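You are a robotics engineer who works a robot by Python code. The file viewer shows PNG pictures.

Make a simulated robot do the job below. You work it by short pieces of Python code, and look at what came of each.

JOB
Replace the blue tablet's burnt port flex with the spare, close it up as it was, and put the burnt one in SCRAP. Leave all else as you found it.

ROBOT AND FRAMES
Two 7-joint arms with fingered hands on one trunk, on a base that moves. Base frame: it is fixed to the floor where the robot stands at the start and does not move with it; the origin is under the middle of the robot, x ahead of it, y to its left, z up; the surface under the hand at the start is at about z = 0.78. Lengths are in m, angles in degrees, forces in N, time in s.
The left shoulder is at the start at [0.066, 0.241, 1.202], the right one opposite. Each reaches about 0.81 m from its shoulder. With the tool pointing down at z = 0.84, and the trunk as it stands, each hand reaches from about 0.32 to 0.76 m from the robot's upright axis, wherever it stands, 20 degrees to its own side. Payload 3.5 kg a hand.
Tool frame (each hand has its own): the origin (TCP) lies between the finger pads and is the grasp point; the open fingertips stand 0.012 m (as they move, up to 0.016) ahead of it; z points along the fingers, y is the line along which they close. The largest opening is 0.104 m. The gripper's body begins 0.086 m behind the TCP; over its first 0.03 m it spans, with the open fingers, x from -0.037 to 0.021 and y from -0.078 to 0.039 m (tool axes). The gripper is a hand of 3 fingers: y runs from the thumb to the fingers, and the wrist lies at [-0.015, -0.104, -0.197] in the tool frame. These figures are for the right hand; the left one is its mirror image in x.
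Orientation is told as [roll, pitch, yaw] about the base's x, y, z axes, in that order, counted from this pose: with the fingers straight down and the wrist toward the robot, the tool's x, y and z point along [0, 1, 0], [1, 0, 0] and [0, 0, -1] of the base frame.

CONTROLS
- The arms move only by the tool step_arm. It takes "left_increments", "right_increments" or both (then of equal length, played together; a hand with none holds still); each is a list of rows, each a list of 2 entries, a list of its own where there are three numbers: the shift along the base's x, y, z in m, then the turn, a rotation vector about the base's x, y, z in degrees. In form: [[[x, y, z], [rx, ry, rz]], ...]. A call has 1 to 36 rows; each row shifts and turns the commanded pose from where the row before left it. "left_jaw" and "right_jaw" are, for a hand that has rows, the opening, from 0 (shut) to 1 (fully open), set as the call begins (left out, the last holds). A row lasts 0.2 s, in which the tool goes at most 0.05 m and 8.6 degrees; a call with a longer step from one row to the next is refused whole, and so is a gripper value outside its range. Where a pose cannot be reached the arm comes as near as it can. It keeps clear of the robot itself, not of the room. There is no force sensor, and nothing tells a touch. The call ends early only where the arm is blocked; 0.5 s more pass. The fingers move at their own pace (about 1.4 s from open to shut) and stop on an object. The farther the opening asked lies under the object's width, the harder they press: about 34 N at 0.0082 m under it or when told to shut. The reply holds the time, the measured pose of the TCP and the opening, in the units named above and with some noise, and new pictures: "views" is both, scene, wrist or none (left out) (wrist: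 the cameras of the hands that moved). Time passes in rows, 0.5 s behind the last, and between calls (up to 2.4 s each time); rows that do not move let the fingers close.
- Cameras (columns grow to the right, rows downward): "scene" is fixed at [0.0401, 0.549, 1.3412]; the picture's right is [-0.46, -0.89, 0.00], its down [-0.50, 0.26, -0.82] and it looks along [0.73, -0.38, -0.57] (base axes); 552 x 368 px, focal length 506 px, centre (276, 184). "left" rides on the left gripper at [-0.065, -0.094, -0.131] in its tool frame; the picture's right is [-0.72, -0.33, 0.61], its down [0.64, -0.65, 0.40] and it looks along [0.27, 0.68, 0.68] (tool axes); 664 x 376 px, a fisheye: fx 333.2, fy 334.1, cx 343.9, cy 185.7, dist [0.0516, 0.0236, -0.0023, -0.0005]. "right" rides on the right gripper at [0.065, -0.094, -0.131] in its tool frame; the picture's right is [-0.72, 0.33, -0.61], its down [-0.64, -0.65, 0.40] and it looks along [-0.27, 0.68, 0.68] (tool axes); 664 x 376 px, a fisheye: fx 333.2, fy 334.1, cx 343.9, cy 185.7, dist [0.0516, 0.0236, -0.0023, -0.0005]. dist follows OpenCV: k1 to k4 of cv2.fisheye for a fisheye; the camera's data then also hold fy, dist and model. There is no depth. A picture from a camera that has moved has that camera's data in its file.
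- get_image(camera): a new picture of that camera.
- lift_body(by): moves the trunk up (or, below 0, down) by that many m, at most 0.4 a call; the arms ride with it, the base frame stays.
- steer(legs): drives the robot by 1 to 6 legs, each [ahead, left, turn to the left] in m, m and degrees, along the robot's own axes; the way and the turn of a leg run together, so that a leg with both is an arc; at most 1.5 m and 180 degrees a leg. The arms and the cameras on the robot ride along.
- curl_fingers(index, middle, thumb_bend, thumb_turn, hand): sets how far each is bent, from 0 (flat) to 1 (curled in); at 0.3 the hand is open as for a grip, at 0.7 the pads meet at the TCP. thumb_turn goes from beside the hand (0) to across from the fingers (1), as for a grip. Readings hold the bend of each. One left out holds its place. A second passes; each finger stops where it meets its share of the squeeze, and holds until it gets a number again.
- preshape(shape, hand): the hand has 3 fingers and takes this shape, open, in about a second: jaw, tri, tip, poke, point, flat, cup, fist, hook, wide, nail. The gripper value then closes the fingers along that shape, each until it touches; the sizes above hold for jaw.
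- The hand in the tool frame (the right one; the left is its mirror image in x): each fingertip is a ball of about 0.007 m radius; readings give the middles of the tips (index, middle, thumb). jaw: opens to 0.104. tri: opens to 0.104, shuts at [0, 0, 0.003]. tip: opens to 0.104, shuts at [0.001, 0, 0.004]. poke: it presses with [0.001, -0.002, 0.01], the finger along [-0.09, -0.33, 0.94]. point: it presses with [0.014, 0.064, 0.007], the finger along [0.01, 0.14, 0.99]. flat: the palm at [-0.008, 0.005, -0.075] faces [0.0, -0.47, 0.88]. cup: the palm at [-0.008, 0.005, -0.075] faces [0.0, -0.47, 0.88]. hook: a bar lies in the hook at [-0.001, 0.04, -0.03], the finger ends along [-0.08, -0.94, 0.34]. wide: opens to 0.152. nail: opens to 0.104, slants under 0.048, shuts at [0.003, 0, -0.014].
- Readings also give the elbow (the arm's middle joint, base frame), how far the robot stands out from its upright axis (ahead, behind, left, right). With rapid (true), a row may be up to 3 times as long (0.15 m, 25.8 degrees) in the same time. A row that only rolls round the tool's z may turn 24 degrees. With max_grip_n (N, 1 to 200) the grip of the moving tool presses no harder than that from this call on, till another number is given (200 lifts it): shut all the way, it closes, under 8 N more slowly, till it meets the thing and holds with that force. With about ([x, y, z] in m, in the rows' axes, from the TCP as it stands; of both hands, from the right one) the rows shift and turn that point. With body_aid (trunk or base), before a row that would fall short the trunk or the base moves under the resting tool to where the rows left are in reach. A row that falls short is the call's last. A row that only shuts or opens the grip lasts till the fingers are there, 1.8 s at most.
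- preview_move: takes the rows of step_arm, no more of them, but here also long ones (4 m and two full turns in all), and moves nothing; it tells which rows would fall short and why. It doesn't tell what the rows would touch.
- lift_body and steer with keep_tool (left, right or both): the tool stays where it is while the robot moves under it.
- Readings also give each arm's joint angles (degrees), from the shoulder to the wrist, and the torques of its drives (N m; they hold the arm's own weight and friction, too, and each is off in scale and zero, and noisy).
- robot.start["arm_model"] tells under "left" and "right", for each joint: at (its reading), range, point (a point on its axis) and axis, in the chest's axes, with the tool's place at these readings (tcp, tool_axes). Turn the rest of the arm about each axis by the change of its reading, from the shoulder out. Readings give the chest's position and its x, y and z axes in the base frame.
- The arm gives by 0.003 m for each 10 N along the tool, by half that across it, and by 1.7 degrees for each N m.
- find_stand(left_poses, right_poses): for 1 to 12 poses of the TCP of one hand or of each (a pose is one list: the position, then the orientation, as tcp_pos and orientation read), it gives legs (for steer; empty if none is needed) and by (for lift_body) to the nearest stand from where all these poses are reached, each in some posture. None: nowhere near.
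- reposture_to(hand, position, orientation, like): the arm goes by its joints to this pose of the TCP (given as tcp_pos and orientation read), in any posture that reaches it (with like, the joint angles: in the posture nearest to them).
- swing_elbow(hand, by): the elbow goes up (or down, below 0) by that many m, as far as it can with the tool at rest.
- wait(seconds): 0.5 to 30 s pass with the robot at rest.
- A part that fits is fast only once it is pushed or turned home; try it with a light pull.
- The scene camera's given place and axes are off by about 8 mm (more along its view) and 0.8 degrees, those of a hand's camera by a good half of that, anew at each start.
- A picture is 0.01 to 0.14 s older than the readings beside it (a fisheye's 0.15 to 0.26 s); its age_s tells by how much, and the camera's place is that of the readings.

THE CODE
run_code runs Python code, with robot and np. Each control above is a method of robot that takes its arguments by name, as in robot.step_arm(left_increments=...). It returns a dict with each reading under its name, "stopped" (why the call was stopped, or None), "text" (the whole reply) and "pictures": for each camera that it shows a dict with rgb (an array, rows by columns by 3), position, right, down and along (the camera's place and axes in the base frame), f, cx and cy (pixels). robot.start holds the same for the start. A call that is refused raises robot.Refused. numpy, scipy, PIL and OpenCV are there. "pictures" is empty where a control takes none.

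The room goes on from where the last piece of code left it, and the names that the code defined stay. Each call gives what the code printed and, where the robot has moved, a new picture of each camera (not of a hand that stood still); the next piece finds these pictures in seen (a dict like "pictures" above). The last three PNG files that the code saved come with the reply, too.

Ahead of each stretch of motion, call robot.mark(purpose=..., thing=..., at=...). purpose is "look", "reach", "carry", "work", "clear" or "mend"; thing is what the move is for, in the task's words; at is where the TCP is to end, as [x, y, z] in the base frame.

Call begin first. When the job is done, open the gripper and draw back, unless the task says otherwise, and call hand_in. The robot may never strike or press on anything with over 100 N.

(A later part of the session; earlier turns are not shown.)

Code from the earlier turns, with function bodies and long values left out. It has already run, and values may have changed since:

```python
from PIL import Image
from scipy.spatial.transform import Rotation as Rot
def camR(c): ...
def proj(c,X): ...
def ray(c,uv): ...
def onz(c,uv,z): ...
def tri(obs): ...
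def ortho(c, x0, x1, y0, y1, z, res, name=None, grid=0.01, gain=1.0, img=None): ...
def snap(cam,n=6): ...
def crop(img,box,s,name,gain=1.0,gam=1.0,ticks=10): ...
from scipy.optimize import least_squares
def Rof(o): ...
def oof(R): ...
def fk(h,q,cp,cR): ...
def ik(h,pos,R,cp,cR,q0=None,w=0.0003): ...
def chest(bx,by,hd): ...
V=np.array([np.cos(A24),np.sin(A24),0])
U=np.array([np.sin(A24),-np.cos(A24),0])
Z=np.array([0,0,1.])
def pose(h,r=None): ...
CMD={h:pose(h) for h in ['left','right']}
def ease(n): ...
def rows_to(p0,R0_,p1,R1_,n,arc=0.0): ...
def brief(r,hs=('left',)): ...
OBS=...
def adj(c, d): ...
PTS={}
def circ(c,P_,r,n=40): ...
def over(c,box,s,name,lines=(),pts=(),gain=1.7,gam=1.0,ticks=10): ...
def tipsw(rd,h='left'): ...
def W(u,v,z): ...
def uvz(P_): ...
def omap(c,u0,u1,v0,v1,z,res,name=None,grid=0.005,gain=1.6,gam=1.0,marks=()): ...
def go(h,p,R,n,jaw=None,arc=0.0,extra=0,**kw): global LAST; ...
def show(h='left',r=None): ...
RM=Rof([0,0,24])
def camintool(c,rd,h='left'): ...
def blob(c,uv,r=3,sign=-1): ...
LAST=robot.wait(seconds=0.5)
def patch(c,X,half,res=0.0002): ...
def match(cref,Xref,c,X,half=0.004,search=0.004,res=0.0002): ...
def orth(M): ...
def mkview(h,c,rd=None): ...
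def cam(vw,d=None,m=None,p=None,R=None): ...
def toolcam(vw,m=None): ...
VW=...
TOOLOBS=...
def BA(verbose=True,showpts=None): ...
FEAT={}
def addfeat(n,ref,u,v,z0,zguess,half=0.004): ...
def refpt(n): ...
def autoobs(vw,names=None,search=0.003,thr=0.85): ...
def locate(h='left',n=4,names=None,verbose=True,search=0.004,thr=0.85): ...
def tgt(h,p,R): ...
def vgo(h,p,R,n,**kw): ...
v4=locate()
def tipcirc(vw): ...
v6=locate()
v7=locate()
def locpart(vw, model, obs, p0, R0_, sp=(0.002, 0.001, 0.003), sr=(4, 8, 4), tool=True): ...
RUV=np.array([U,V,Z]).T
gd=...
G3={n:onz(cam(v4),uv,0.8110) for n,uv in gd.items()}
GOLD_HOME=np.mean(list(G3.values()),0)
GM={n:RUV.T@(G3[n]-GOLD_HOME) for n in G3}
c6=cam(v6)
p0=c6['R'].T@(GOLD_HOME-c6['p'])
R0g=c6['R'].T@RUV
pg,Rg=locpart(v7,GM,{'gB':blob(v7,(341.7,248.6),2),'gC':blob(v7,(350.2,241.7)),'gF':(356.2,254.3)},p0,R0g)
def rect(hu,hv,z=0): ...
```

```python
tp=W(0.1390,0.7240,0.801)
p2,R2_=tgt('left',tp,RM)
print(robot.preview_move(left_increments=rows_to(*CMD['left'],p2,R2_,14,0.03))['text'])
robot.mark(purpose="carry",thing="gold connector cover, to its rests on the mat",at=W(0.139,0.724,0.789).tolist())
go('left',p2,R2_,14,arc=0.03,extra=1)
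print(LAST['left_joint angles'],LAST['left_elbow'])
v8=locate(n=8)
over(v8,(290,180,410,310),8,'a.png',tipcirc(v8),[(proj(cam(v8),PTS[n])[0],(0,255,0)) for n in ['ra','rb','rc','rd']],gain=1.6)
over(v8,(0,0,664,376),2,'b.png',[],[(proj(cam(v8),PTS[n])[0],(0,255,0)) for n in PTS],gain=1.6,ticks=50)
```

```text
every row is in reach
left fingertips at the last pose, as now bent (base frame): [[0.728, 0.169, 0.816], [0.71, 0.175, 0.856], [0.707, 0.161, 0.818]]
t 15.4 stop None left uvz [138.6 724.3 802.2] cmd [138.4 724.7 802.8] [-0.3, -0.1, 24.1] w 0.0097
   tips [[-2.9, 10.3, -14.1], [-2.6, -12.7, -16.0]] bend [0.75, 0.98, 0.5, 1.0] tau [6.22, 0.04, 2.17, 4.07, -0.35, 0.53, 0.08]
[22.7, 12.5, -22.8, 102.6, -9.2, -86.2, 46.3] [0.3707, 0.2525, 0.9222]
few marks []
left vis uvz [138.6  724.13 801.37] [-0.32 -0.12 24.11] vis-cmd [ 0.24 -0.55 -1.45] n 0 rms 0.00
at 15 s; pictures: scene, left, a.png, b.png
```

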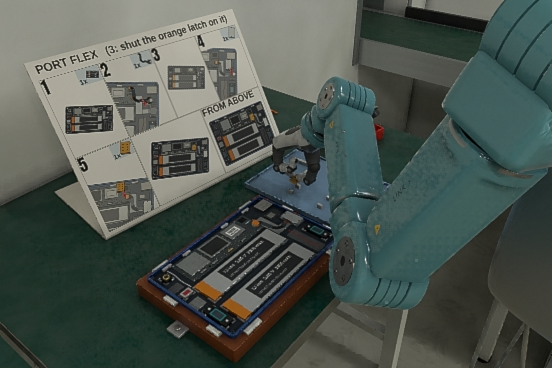

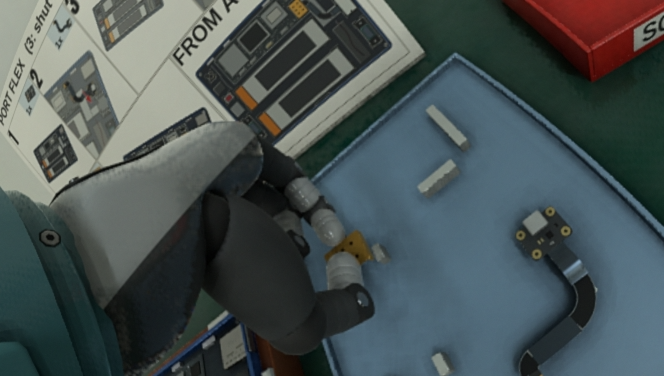

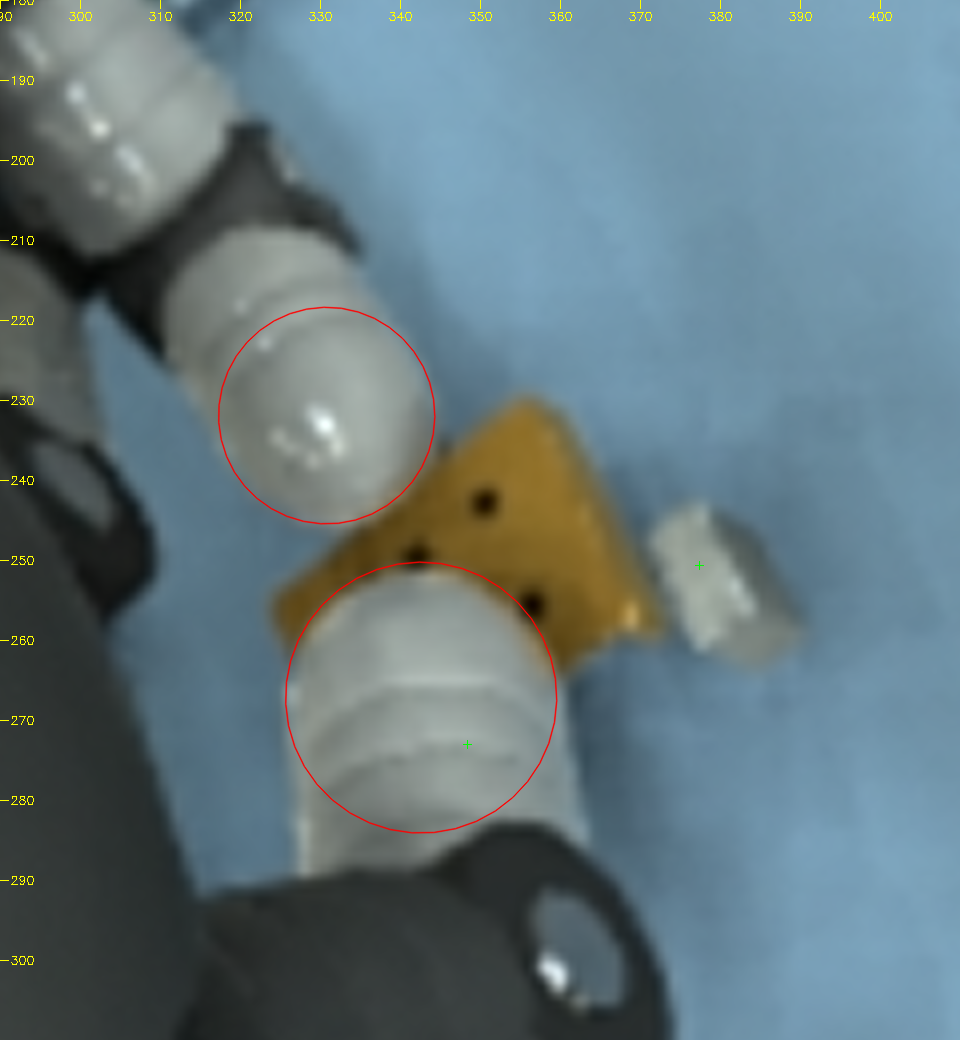

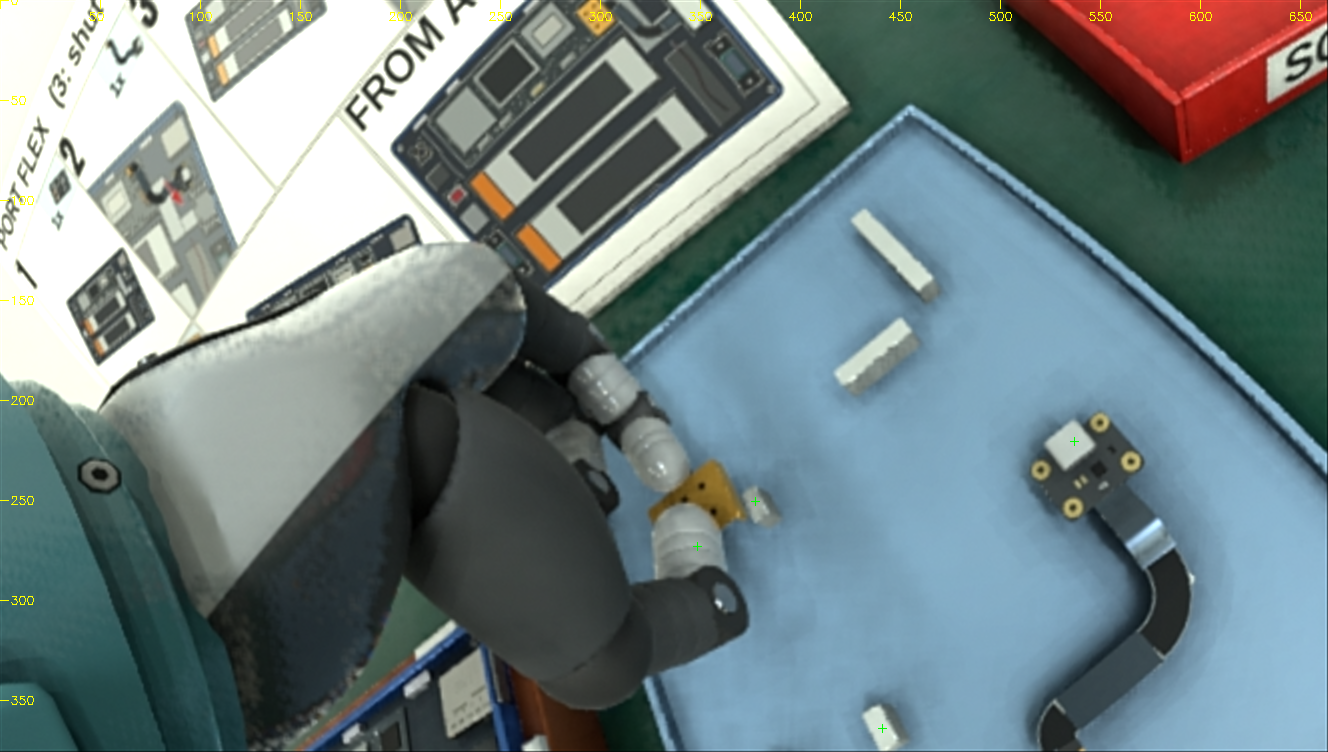

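```python
VW['L8']=v8
def ringc(vw,uv,r):
    # centre of a gold ring: centroid of yellowness
    im=np.asarray(vw['rgb'],float); g=np.clip(im[...,0]-im[...,2]-15,0,None); u,v=uv
    for _ in range(4):
        yy,xx=np.mgrid[int(v)-r-2:int(v)+r+3,int(u)-r-2:int(u)+r+3]; w=g[yy,xx]*np.clip(r+0.5-np.hypot(xx-u,yy-v),0,1); w=np.clip(w-0.2*w.max(),0,None)
        u,v=(w*xx).sum()/w.sum(),(w*yy).sum()/w.sum()
    return (u,v)
OBS['L8']={n:ringc(v8,uv,6) for n,uv in dict(k1=(520,234.5),k2=(549.5,211),k3=(536.5,254),k4=(565,230.5)).items()}
OBS['R1'].update({n:ringc(VW['R1'],uv,3) for n,uv in dict(k1=(104.3,269.8),k2=(120.7,274.4),k3=(101.7,281),k4=(117.3,285.3)).items()})
OBS['L1'].update(k1=(535,26.6),k3=(544.1,26.7),k4=(548.3,17.8))
OBS['L2'].update(k1=(403.9,54.7),k3=(411.7,51),k4=(411.6,42.5))
OBS['R2'].update(k3=(206.5,54.2),k4=(213.3,62),k2=(219.4,59.8))
print(OBS['L8'])
a=crop(v8['rgb'],(405,95,480,205),8,None,gain=1.4); b=crop(v8['rgb'],(420,340,465,376),8,None,gain=1.4)
Image.fromarray(a).save('a.png');Image.fromarray(b).save('b.png')
crop(v8['rgb'],(500,195,615,376),7,'c.png',gain=2)
```

```text
{'k1': (np.float64(520.3697807259997), np.float64(234.99355076469504)), 'k2': (np.float64(549.8807121661722), np.float64(211.23234421364984)), 'k3': (np.float64(536.4131330079317), np.float64(253.55356416514138)), 'k4': (np.float64(565.1880766669836), np.float64(230.57799866831536))}
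at 15 s; pictures: a.png, b.png, c.png
```

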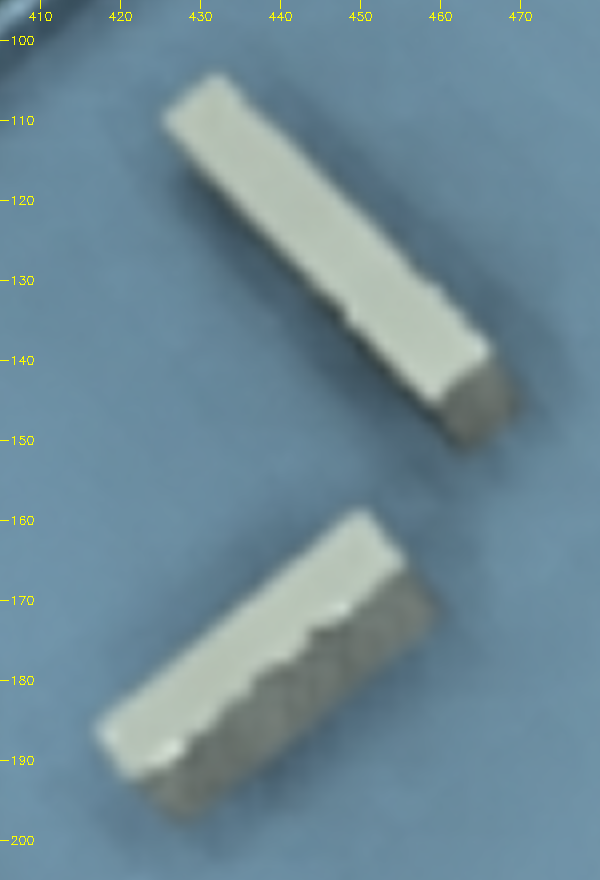

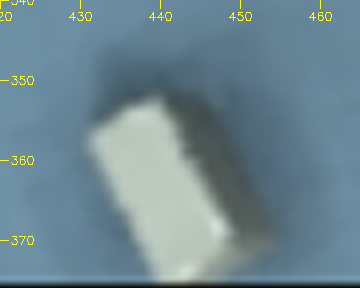

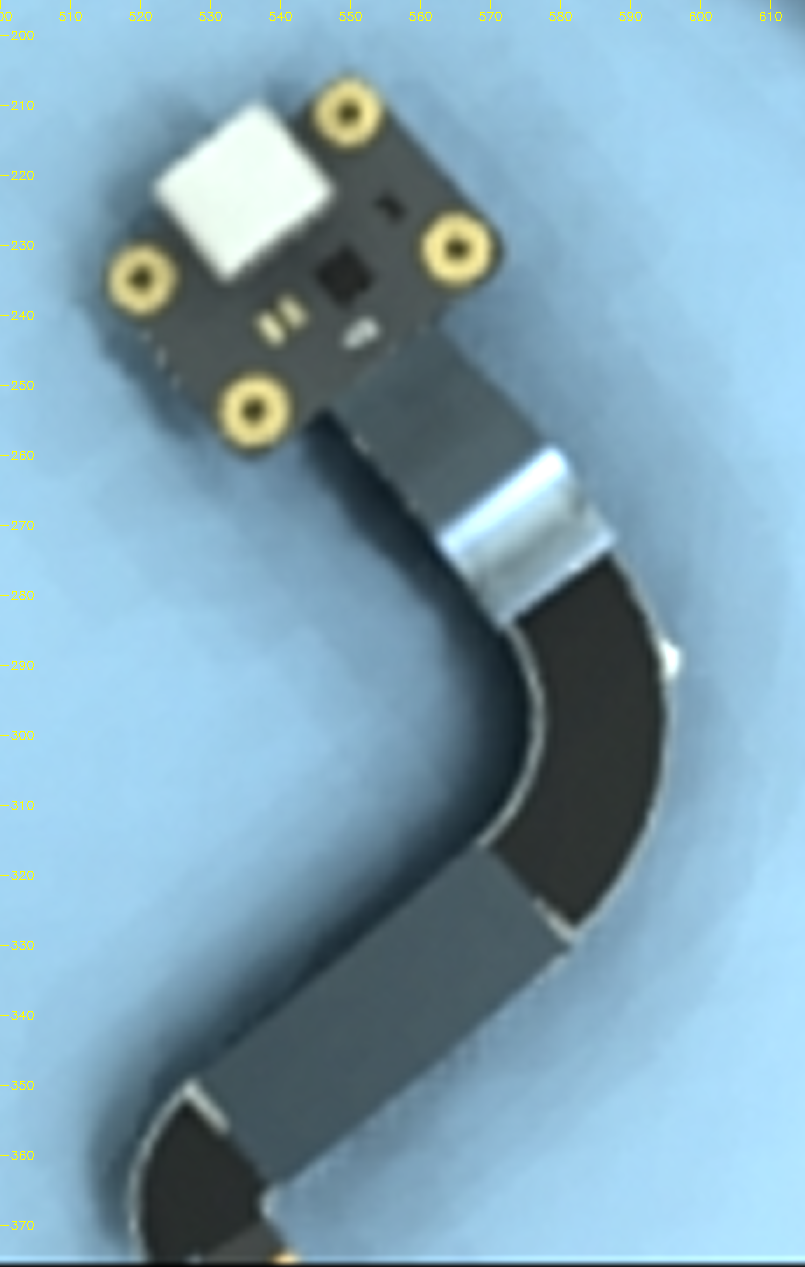

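```python
OBS['L8'].update(barL=(445.9,124.3),barS=(436.1,175.4),rd=(440.1,363.7),rb=(377.5,252.1),port=(534.8,222.2))
OBS['R1'].update(barL=(133.3,201.7),barS=(106.2,215.2)); OBS['L1'].update(barL=(480.3,18.6),barS=(489.8,32.2)); OBS['L2'].update(barL=(351.2,75.8),barS=(365.6,81.4))
OBS['R0'].update(barL=(253.3,124.4),barS=(235.3,131.7)); OBS['R2'].update(barL=(251.3,40.2),barS=(231,33.5))
for nm,vv in [('L4',v4),('L6',v6),('L7',v7)]:
    VW[nm]=vv; OBS[nm]=dict(vv['obs'])
    t=vv['rd']['left_fingertips']
OBS['L4'].update({n:tuple(gd[n]) for n in ['gA','gC','gD','gF']})
TOOLOBS+= [('L4',v4['rd']['left_fingertips'][0],(324.7,219.3),1.5),('L4',v4['rd']['left_fingertips'][2],(349.5,283),1.8),
 ('L6',v6['rd']['left_fingertips'][0],(329.7,228),1.5),('L6',v6['rd']['left_fingertips'][2],(344.7,271),1.8),
 ('L7',v7['rd']['left_fingertips'][0],(331.2,232.2),1.5),('L7',v7['rd']['left_fingertips'][2],(343.6,269.5),1.8)]
BA(showpts=['gA','gC','gD','gF','b1','b2','ra','rb','rc','rd','k1','k2','k3','k4','barL','barS','tongue','port','l1','pad1'])
print(uvz(cam(v8)['p']))
pg,Rg=locpart(v8,GM,{'gB':(342.1,249.6),'gC':blob(v8,(350.6,242.8)),'gF':(356.4,255.6)},p0,R0g)
print(uvz(cam(v8)['p']+cam(v8)['R']@pg))
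```

```text
cost 82.15110857464721
left [-0.    0.45 -0.32] [ 0.2 -4.4 -3.4] sd [0.4 0.5 0.7]
right [-0.43  0.2  -0.23] [-5.4 -1.1  8.1] sd [0.8 0.8 1.1]
L0 15 rms 0.20 max 0.46 rc [0.01 0.04 0.02] [ 0.2 -0.5 -0.6]
L1 32 rms 0.15 max 0.59 pad2 [ 0.01  0.01 -0.02] [-1.1  0.7  0.1]
L2 37 rms 0.14 max 0.57 k3 [-0.02 -0.07 -0.03] [ 0.1 -0.   0.6]
R0 28 rms 0.17 max 0.63 pad2 [-0.07  0.08 -0.02] [ 0.4 -0.2 -0.5]
R1 12 rms 0.13 max 0.25 k1 [-0.02  0.03  0.05] [-0.2 -0.5  0.1]
R2 11 rms 0.23 max 0.64 k3 [ 0.11 -0.06 -0.05] [-0.1  0.4  0.1]
L3 30 rms 0.09 max 0.37 b1 [0.03 0.08 0.02] [-0.   0.6 -0.8]
L8 9 rms 0.16 max 0.34 barS [ 0.02 -0.    0.04] [ 0.4 -0.1  0.7]
L4 21 rms 0.09 max 0.34 pad2 [-0.07  0.03  0.03] [-0.1 -0.3  1.7]
L6 16 rms 0.06 max 0.18 gy [ 0.03 -0.01  0.04] [-0.  -0.3 -0.3]
L7 17 rms 0.06 max 0.17 pad2 [ 0.02 -0.02 -0.1 ] [ 0.1  0.4 -0.7]
b1 [ 44.8 672.5 811.4] sd [0.5 0.4 0.7]
b2 [ 45.  643.6 811.4] sd [0.5 0.4 0.7]
barL [223.7 762.  790.8] sd [0.6 0.5 0.8]
barS [200.5 738.2 790.9] sd [0.6 0.5 0.8]
gA [ -4.6 701.5 810.7] sd [0.5 0.4 0.7]
gC [ -4.6 689.3 811. ] sd [0.5 0.4 0.7]
gD [-12.8 701.3 811. ] sd [0.6 0.4 0.7]
gF [-12.7 689.2 811.1] sd [0.5 0.4 0.7]
k1 [214.7 682.7 792.1] sd [0.6 0.5 0.8]
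k2 [231.4 682.5 792.3] sd [0.6 0.5 0.9]
k3 [215.2 671.6 792.2] sd [0.5 0.5 0.8]
k4 [230.7 671.4 792.3] sd [0.6 0.5 0.8]
l1 [-23.8 667.  809.6] sd [0.5 0.4 0.7]
pad1 [ 17.7 702.3 807.1] sd [0.5 0.4 0.7]
port [223.  682.2 794.1] sd [0.6 0.5 0.8]
ra [128.6 723.5 790.5] sd [0.5 0.4 0.7]
rb [150.6 723.1 791.2] sd [0.5 0.4 0.7]
rc [124.9 655.6 791. ] sd [0.5 0.4 0.7]
rd [153.6 655.4 791. ] sd [0.5 0.4 0.7]
tongue [185.4 628.3 791.4] sd [0.5 0.5 0.7]
[[0.2, -0.1], [0.5, -0.2], [-0.8, -2.6], [-0.2, 0.9], [0.3, -0.0], [1.6, 0.4], [0.6, -0.7], [-1.3, -0.3], [0.1, 1.3], [1.1, 0.4], [0.2, 0.4], [-0.1, 0.0], [-0.5, -0.3], [-1.1, -2.4]]
[0.139 0.724 0.802]
part p [-0.57 -0.81 -5.11] rot [-5.1 -0.9  1.8] rms 0.06 sd [1.7 2.2 0.8] [0.6 0.8 1.1]
[0.1395 0.7232 0.8072]
at 15 s; pictures: none, as the robot has not moved
```

```python
c8=cam(v8)
for n,half in [('barL',0.018),('barS',0.014),('k1',0.003),('k2',0.003),('k3',0.003),('k4',0.003),('port',0.006)]: FEAT[n]=('L8',half)
TAB=[n for n in FEAT if FEAT[n][0]=='L3']; MAT=[n for n in FEAT if FEAT[n][0]=='L8']
go('left',CMD['left'][0]-0.0135*Z,CMD['left'][1],4,extra=2)
v9=locate(names=MAT)
over(v9,(290,180,410,310),8,'a.png',tipcirc(v9),[(proj(cam(v9),PTS[n])[0],(0,255,0)) for n in ['ra','rb','rc','rd']],gain=1.6)
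```

```text
t 16.7 stop None left uvz [138.9 725.3 788.7] cmd [138.4 724.7 789.3] [-0.3, 0.0, 24.1] w 0.0097
   tips [[-2.9, 10.3, -14.1], [-2.6, -12.7, -16.0]] bend [0.75, 0.98, 0.5, 1.0] tau [5.81, 0.41, 1.99, 4.69, -0.24, 0.59, 0.01]
left vis uvz [139.26 724.4  787.52] [-0.29 -0.03 24.22] vis-cmd [ 0.9  -0.28 -1.81] n 7 rms 0.17
at 17 s; pictures: scene, left, a.png
```

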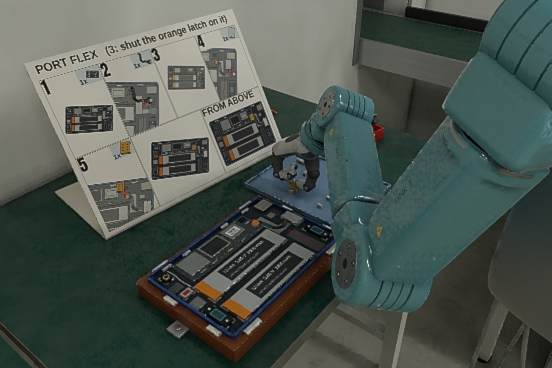

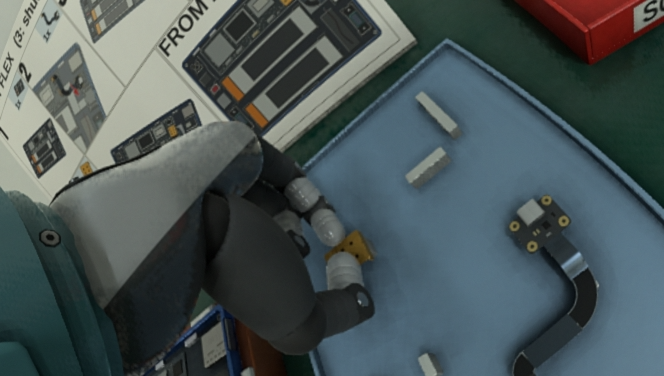

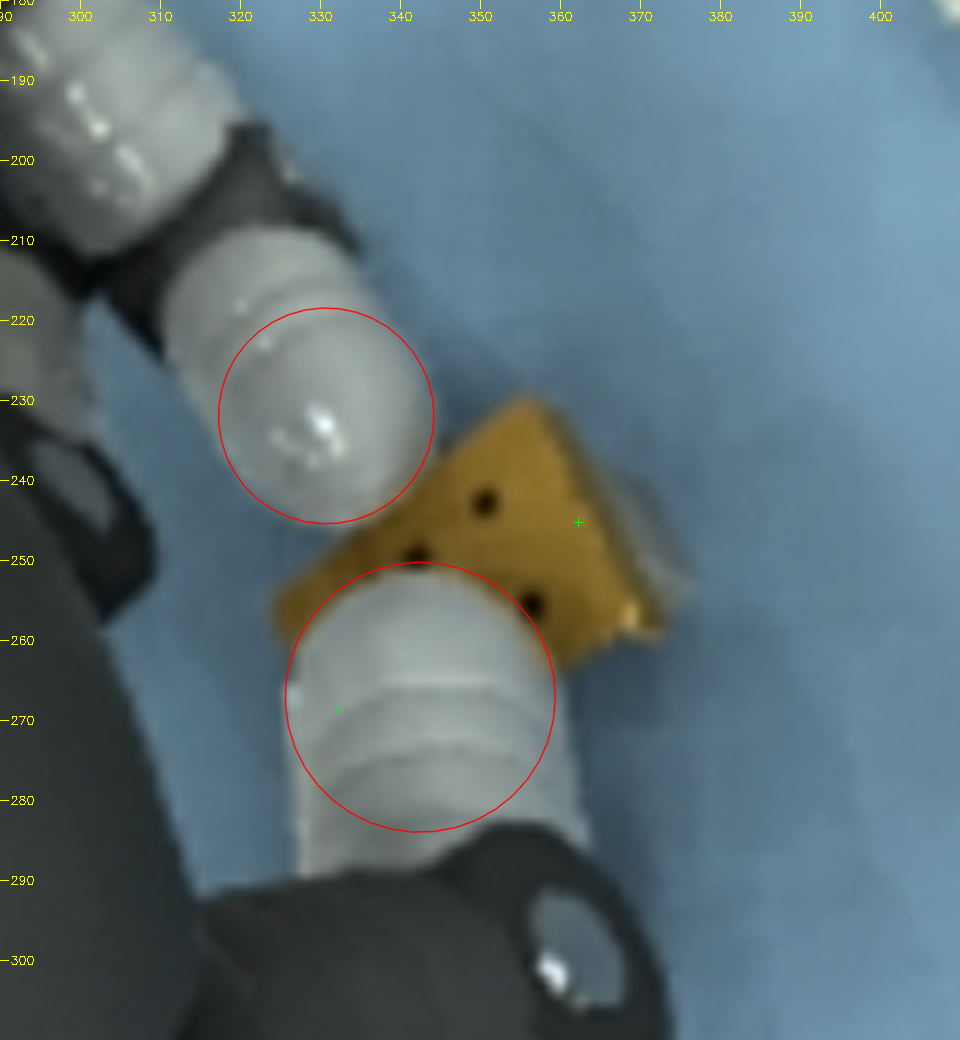

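```python
c9=cam(v9)
for z in [0.789,0.790,0.791,0.792,0.793,0.794,0.795,0.796]:
    print(z,[(uvz(onz(c9,uv,z))[:2]*1000).round(1) for uv in [(360,231.5),(372.8,259.3),(350.6,242.8),(356.4,255.6),(342.1,249.6)]])
def box(c,ctr,hu,hv,z0,z1,col=(255,0,0),R=None):
    R=RUV if R is None else R
    ctr=np.array([ctr[0],ctr[1],0]); L=[(proj(c,ctr+rect(hu,hv)@R.T+Z*z),col) for z in(z0,z1)]
    return L
over(v9,(335,215,395,280),15,'a.png',box(c9,PTS['rb'],0.0022,0.0045,0.791,0.783),gain=2.2)
over(v8,(345,220,405,285),15,'b.png',box(c8,PTS['rb'],0.0022,0.0045,0.791,0.783),gain=2.2)
S=snap('scene',8); crop(S['rgb'],(270,150,330,210),15,'c.png',gain=1.5)
```

```text
0.789 [array([151.8, 732.6]), array([151.6, 714. ]), array([144.1, 730.6]), array([144.2, 721.8]), array([137.8, 730.5])]
0.79 [array([152.2, 731.8]), array([152. , 713.4]), array([144.5, 729.8]), array([144.6, 721.1]), array([138.3, 729.8])]
0.791 [array([152.6, 731.1]), array([152.4, 712.8]), array([145. , 729.1]), array([145.1, 720.4]), array([138.8, 729.1])]
0.792 [array([153. , 730.3]), array([152.8, 712.2]), array([145.5, 728.4]), array([145.5, 719.8]), array([139.3, 728.3])]
0.793 [array([153.4, 729.6]), array([153.2, 711.5]), array([145.9, 727.6]), array([146. , 719.1]), array([139.8, 727.6])]
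0.794 [array([153.9, 728.8]), array([153.6, 710.9]), array([146.4, 726.9]), array([146.5, 718.4]), array([140.3, 726.9])]
0.795 [array([154.3, 728.1]), array([154.1, 710.3]), array([146.9, 726.2]), array([146.9, 717.8]), array([140.8, 726.1])]
0.796 [array([154.7, 727.4]), array([154.5, 709.7]), array([147.3, 725.5]), array([147.4, 717.1]), array([141.4, 725.4])]
at 17 s; pictures: a.png, b.png, c.png
```

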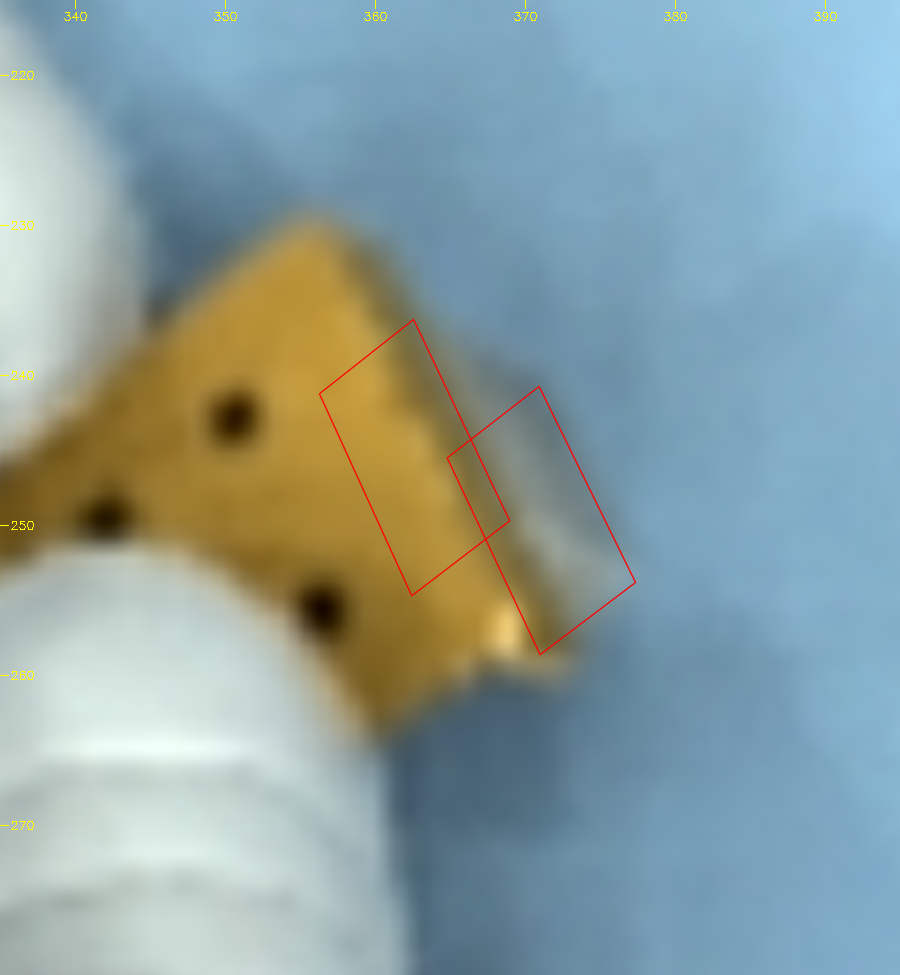

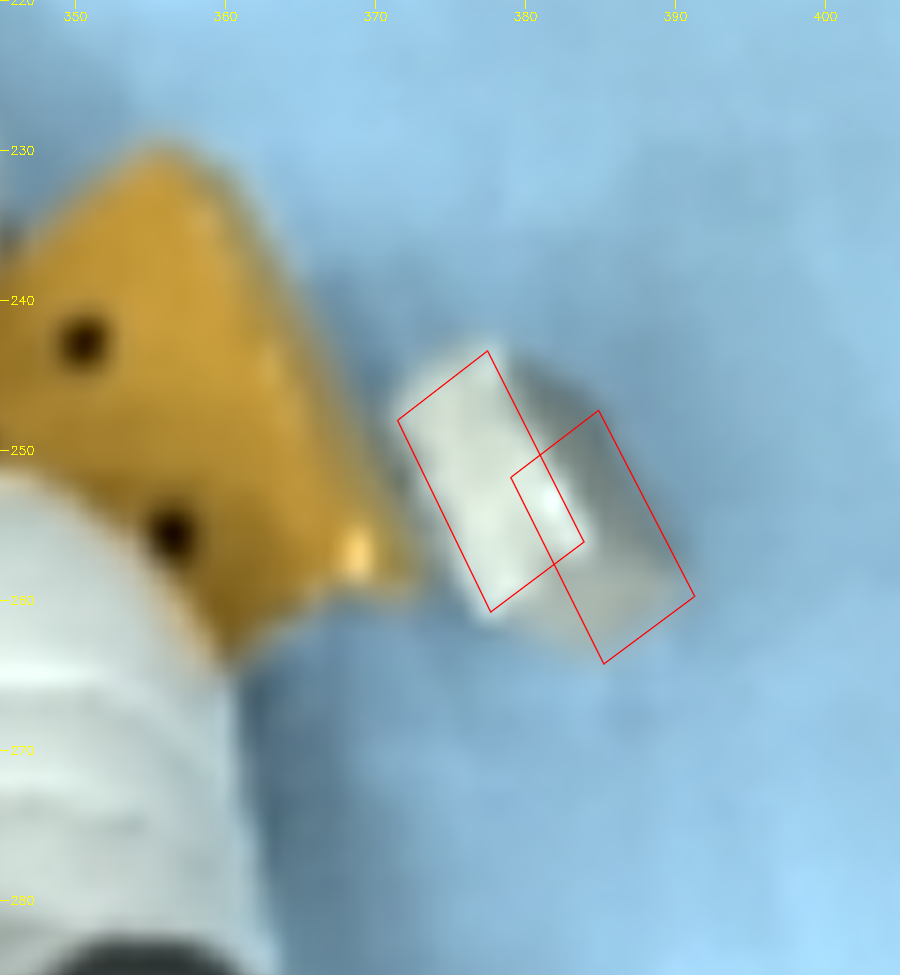

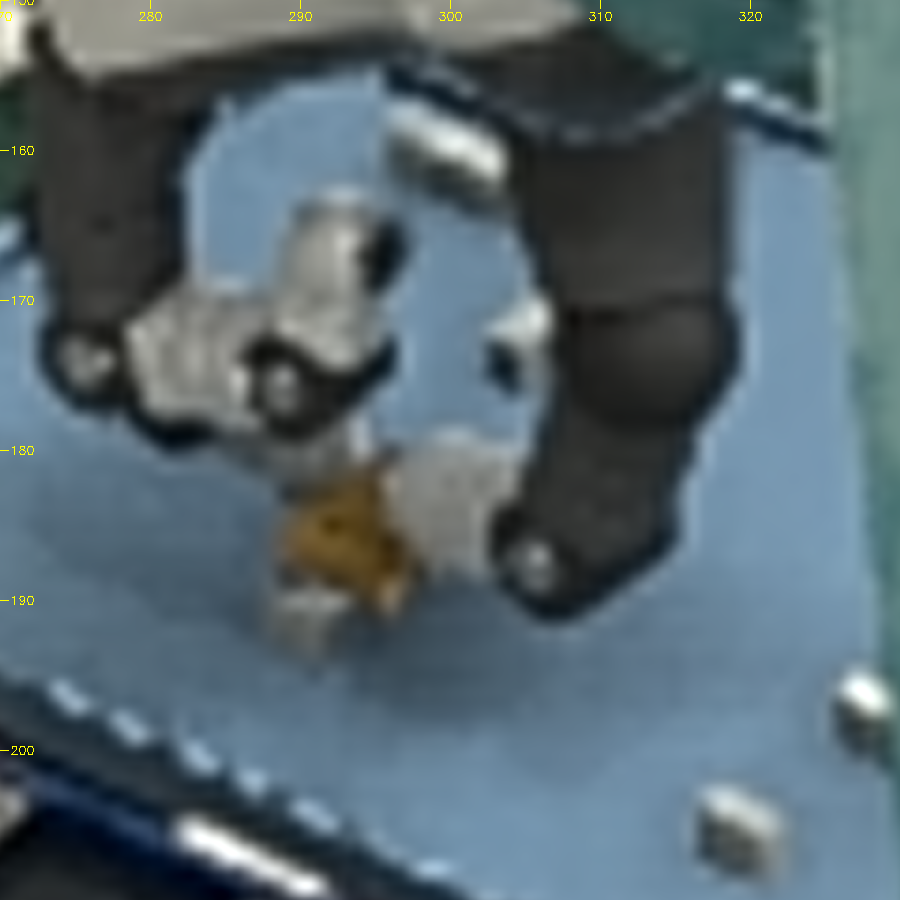

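```python
go('left',CMD['left'][0]-0.0013*Z-0.001*U+0.0004*V,CMD['left'][1],1,extra=2)
v10=locate(names=MAT)
print(blob(v9,(350.6,242.8)),blob(v10,(350.6,242.8)))
over(v10,(315,215,395,280),13,'a.png',box(cam(v10),PTS['rb'],0.0022,0.0045,0.791,0.783),gain=2.2)
```

```text
t 17.4 stop None left uvz [137.3 725.6 786.9] cmd [137.4 725.1 788. ] [-0.3, 0.0, 24.1] w 0.0098
   tips [[-2.9, 10.3, -14.1], [-2.6, -12.7, -16.0]] bend [0.75, 0.98, 0.5, 1.0] tau [5.82, 0.95, 2.18, 4.39, -0.3, 0.59, 0.04]
left vis uvz [137.86 724.32 786.74] [-0.29 -0.06 24.2 ] vis-cmd [ 0.5  -0.76 -1.29] n 7 rms 0.18
[350.5607 242.9174] [350.5917 242.8711]
at 17 s; pictures: scene, a.png
```

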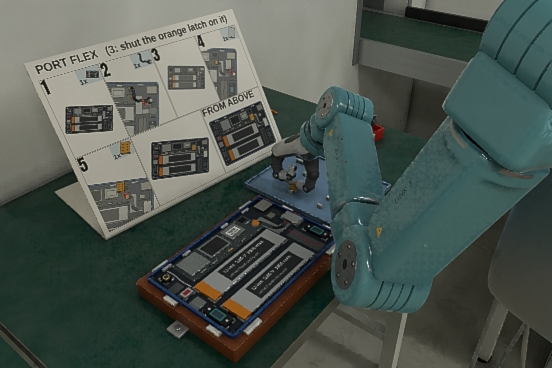

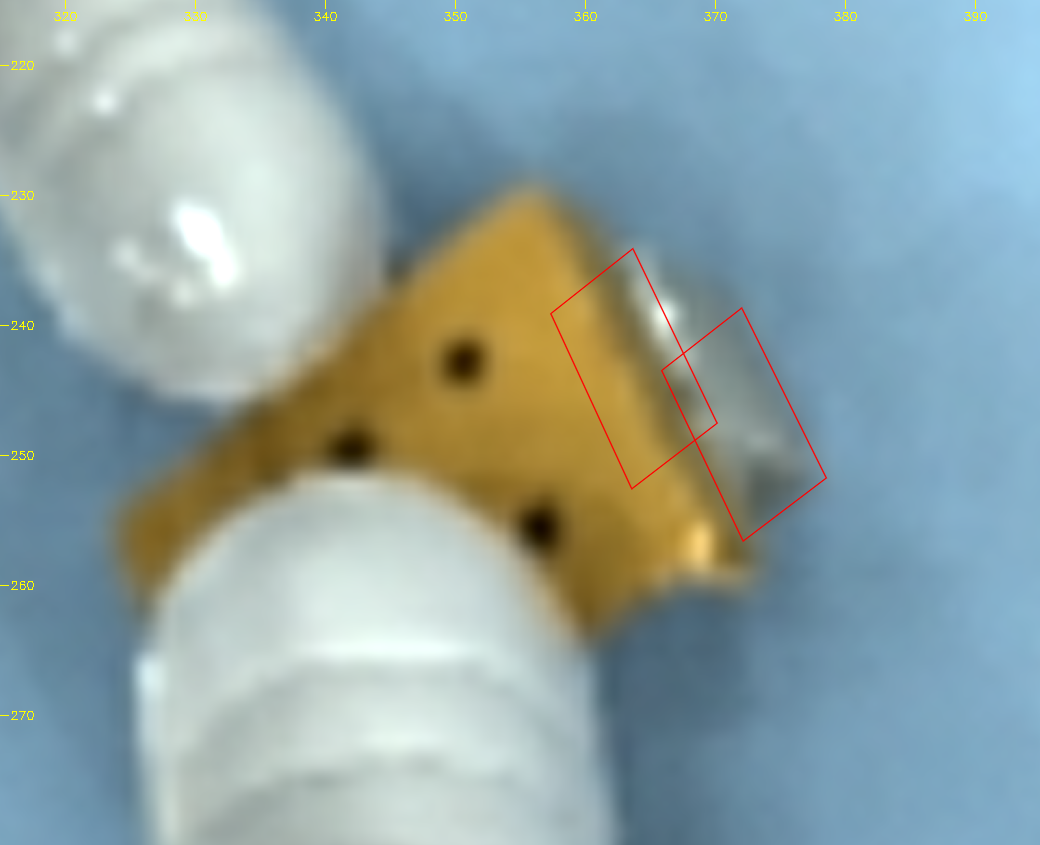

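```python
go('left',CMD['left'][0]-0.0012*Z+0.0008*V,CMD['left'][1],1,extra=1)
v11=locate(names=MAT)
print(blob(v11,(350.6,242.8)))
over(v11,(315,215,395,280),13,'a.png',box(cam(v11),PTS['rb'],0.0022,0.0045,0.791,0.783),gain=2.2)
```

```text
t 17.9 stop None left uvz [137.9 725.5 786.3] cmd [137.4 725.9 786.8] [-0.3, 0.0, 24.1] w 0.0098
   tips [[-4.1, 9.8, -14.7], [-2.6, -12.7, -16.0]] bend [0.75, 0.98, 0.5, 1.0] tau [5.58, 0.31, 2.49, 4.3, -0.28, 0.65, 0.0]
left vis uvz [137.81 724.97 786.2 ] [-0.32 -0.06 24.21] vis-cmd [ 0.45 -0.91 -0.63] n 7 rms 0.15
[350.6009 242.8939]
at 18 s; pictures: scene, a.png
```

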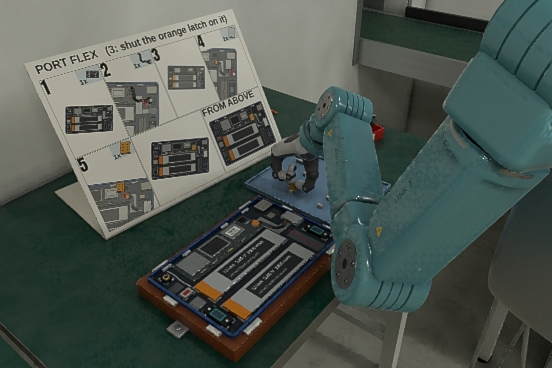

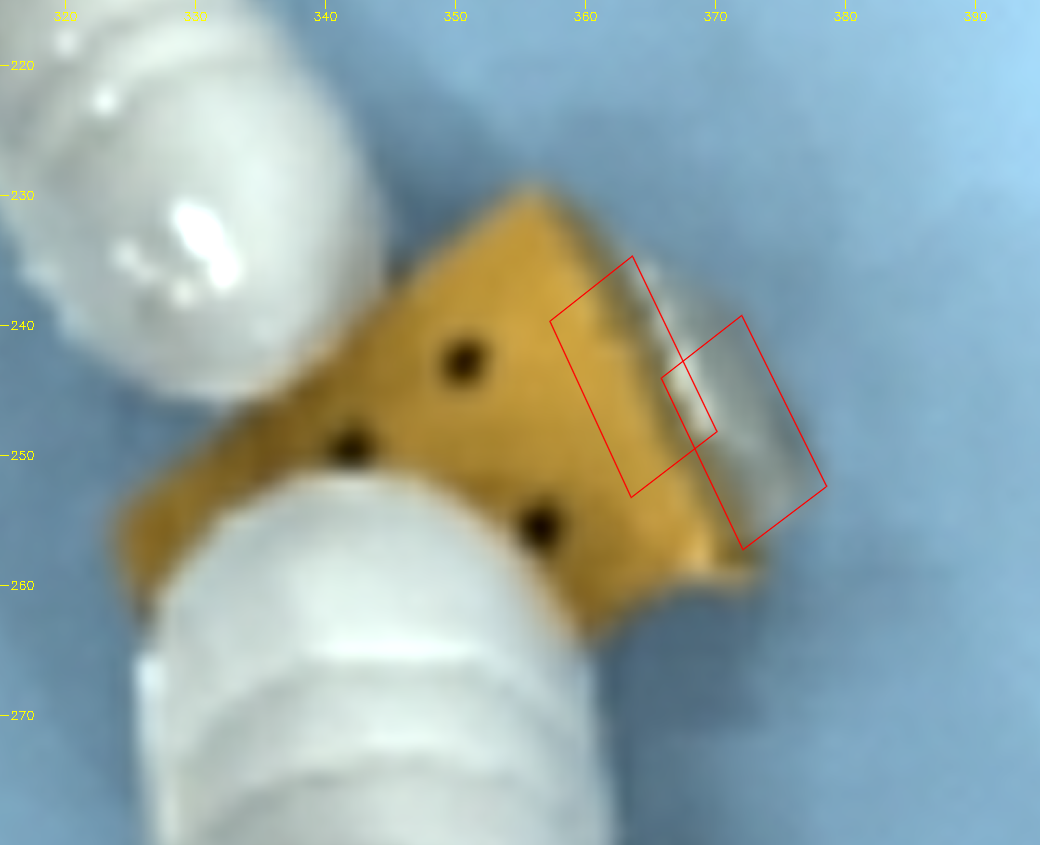

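```python
robot.mark(purpose="clear",thing="gold connector cover on its rests",at=CMD['left'][0].tolist())
go('left',CMD['left'][0],CMD['left'][1],1,jaw=0.26,extra=1)
v12=locate(names=MAT)
over(v12,(300,200,400,295),10,'a.png',box(cam(v12),PTS['rb'],0.0022,0.0045,0.791,0.783)+box(cam(v12),PTS['ra'],0.0022,0.0045,0.791,0.783),gain=2.0)
```

```text
t 19.2 stop None left uvz [137.2 726.4 786.4] cmd [137.4 725.9 786.8] [-0.3, 0.0, 24.1] w 0.0278
   tips [[-2.4, 20.6, -12.9], [-2.0, -22.8, -15.2]] bend [0.71, 0.93, 0.5, 1.0] tau [5.78, 0.66, 2.16, 4.34, -0.26, 0.63, 0.01]
left vis uvz [137.99 725.76 785.51] [-0.28 -0.04 24.21] vis-cmd [ 0.62 -0.12 -1.32] n 7 rms 0.13
at 19 s; pictures: scene, left, a.png
```

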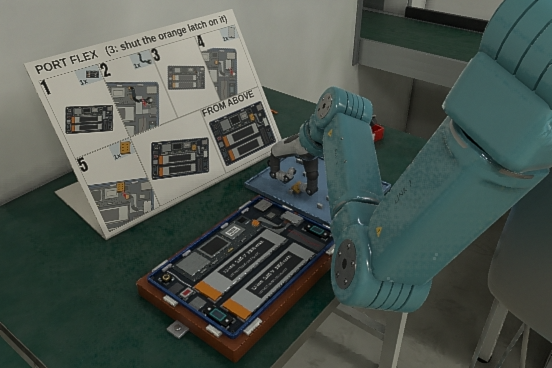

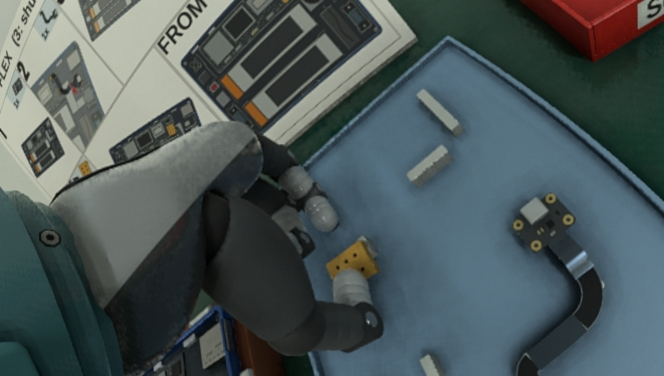

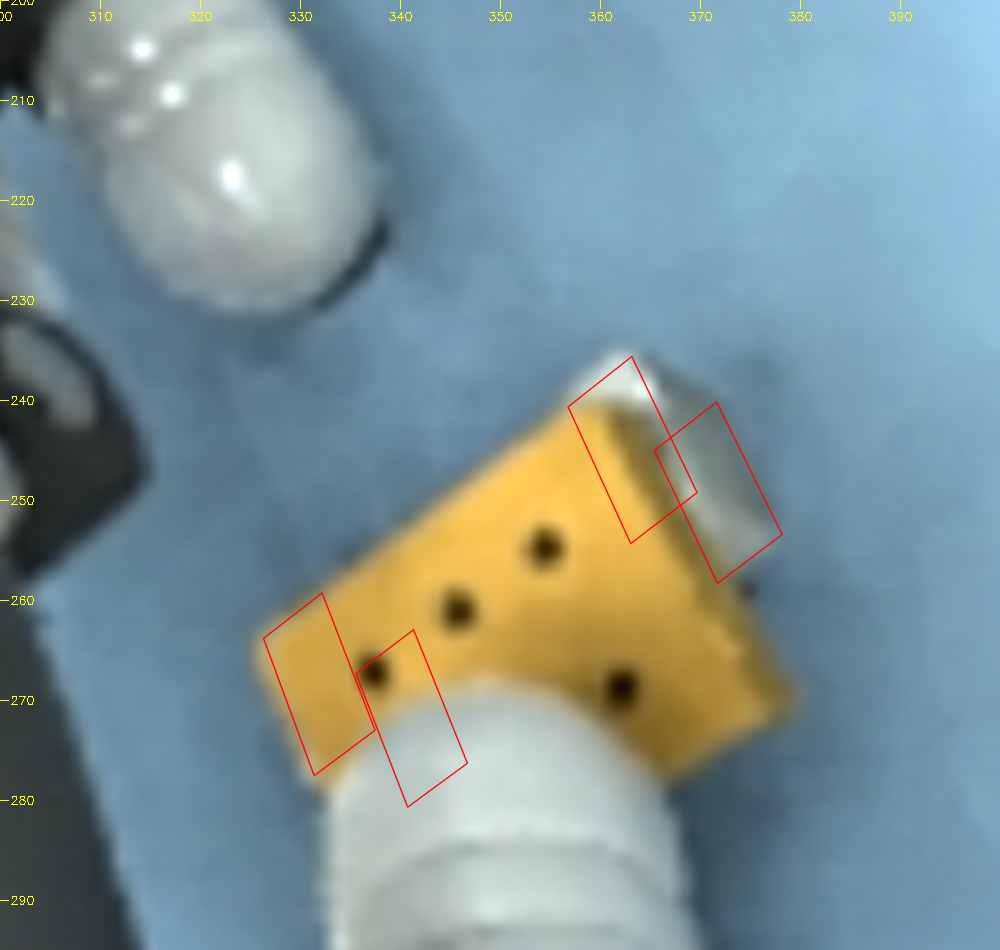

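```python
S=snap('scene',8); crop(S['rgb'],(270,150,330,210),15,'c.png',gain=1.5)
v12b=locate(names=MAT,n=8)
o={n:blob(v12b,uv) for n,uv in dict(gA=(337.2,267),gB=(345.8,261),gC=(354.5,254.7),gF=(362.2,268.8)).items()}; print(o)
RG_M=Rot.from_euler('z',90,degrees=True).as_matrix()@RUV
GM.update(cNR=np.array([0.009,-0.012,0]),cFR=np.array([0.009,0.012,0]),cNL=np.array([-0.009,-0.012,0]),sNL=np.array([-0.009,-0.012,-0.0036]),sNR=np.array([0.009,-0.012,-0.0036]))
o.update(cFR=(324.7,263.7),sNL=(380,270.8))
pp,RR=locpart(v12b,GM,o,W(0.139,0.716,0.7945),RG_M,sp=(0.005,0.005,0.003),sr=(20,20,10),tool=False)
print(uvz(pp),'normal uvz',uvz(RR[:,2]),'long axis',uvz(RR[:,1]))
c=cam(v12b)
over(v12b,(300,200,400,295),10,'a.png',[(proj(c,pp+rect(0.009,0.012)@RR.T),(255,0,0)),(proj(c,pp+rect(0.009,0.012,-0.0036)@RR.T),(0,255,0))],gain=2.0)
print([uvz(t) for t in tipsw(LAST)])
```

```text
left vis uvz [137.98 725.76 785.51] [-0.28 -0.04 24.21] vis-cmd [ 0.62 -0.12 -1.32] n 7 rms 0.13
{'gA': array([337.2735, 267.2505]), 'gB': array([345.8067, 261.2003]), 'gC': array([354.5405, 254.8304]), 'gF': array([362.1484, 269.0717])}
part p [710.43 163.43 793.35] rot [  3.9 -22.   -5.2] rms 0.15 sd [1.  1.5 0.4] [0.4 0.7 1. ]
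[0.1397 0.7155 0.7933] normal uvz [-0.1089 -0.3641  0.925 ] long axis [-0.9916  0.1052 -0.0753]
[array([0.1395, 0.747 , 0.7993]), array([0.1282, 0.7226, 0.8336]), array([0.1392, 0.7036, 0.8016])]
at 19 s; pictures: c.png, a.png
```

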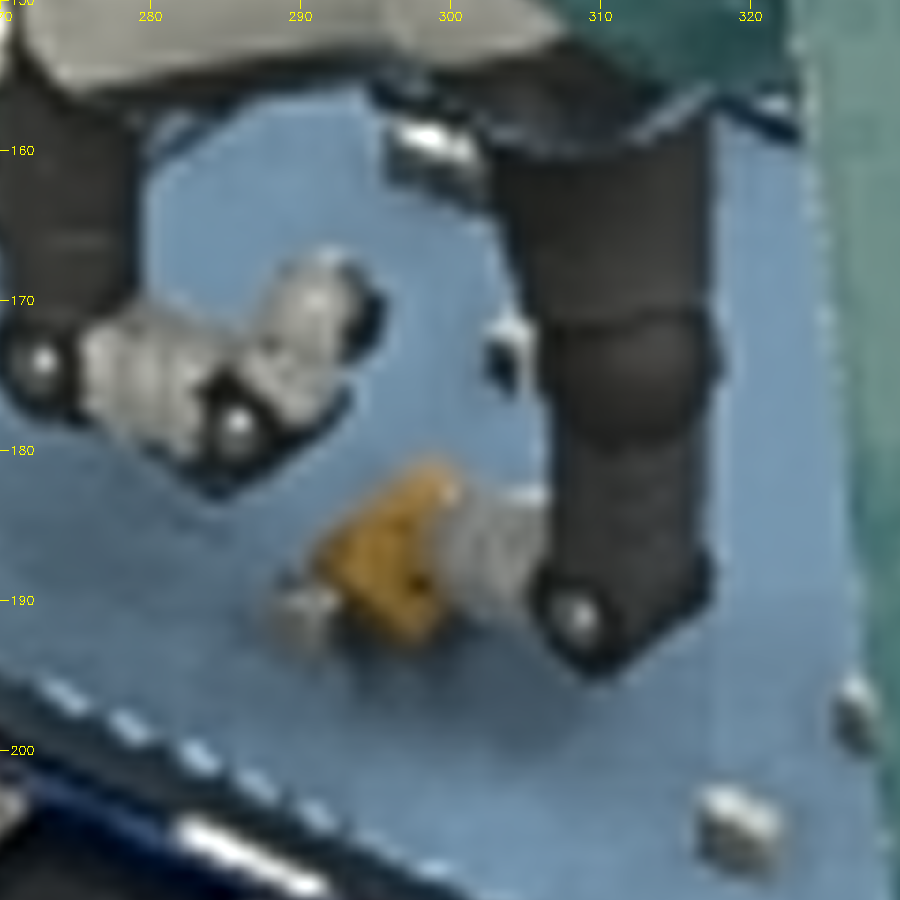

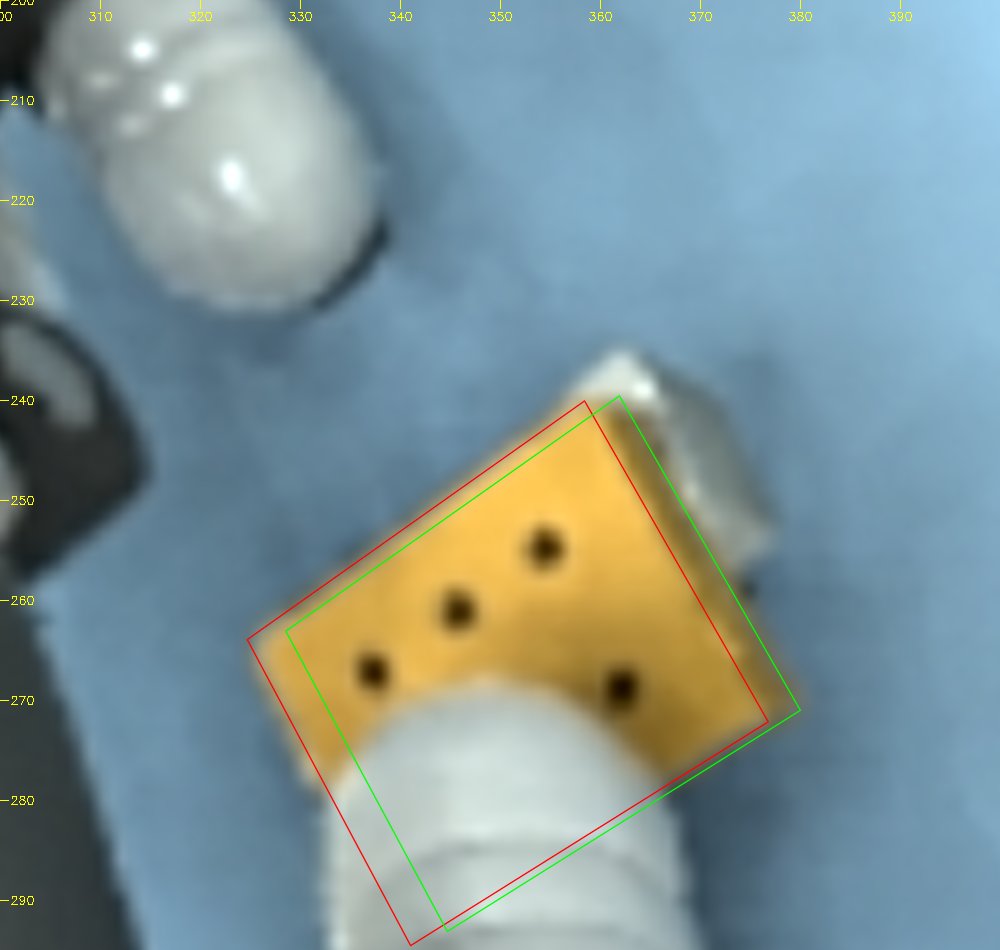

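```python
LAST=robot.wait(seconds=0.5); show()
v13=locate(names=MAT,n=8)
c=cam(v13)
over(v13,(300,200,400,295),10,'a.png',[(proj(c,pp+rect(0.009,0.012)@RR.T),(255,0,0))],gain=2.0)
S=snap('scene',8); crop(S['rgb'],(270,150,330,210),15,'c.png',gain=1.5)
```

```text
t 19.9 stop None left uvz [137.2 726.4 786.4] cmd [137.4 725.9 786.8] [-0.3, 0.0, 24.1] w 0.0274
   tips [[-2.4, 20.6, -12.9], [-2.0, -22.8, -15.2]] bend [0.71, 0.93, 0.5, 1.0] tau [5.92, 0.72, 2.05, 4.54, -0.28, 0.64, 0.0]
left vis uvz [137.99 725.82 785.5 ] [-0.26 -0.02 24.21] vis-cmd [ 0.63 -0.06 -1.33] n 7 rms 0.14
at 20 s; pictures: scene, a.png, c.png
```

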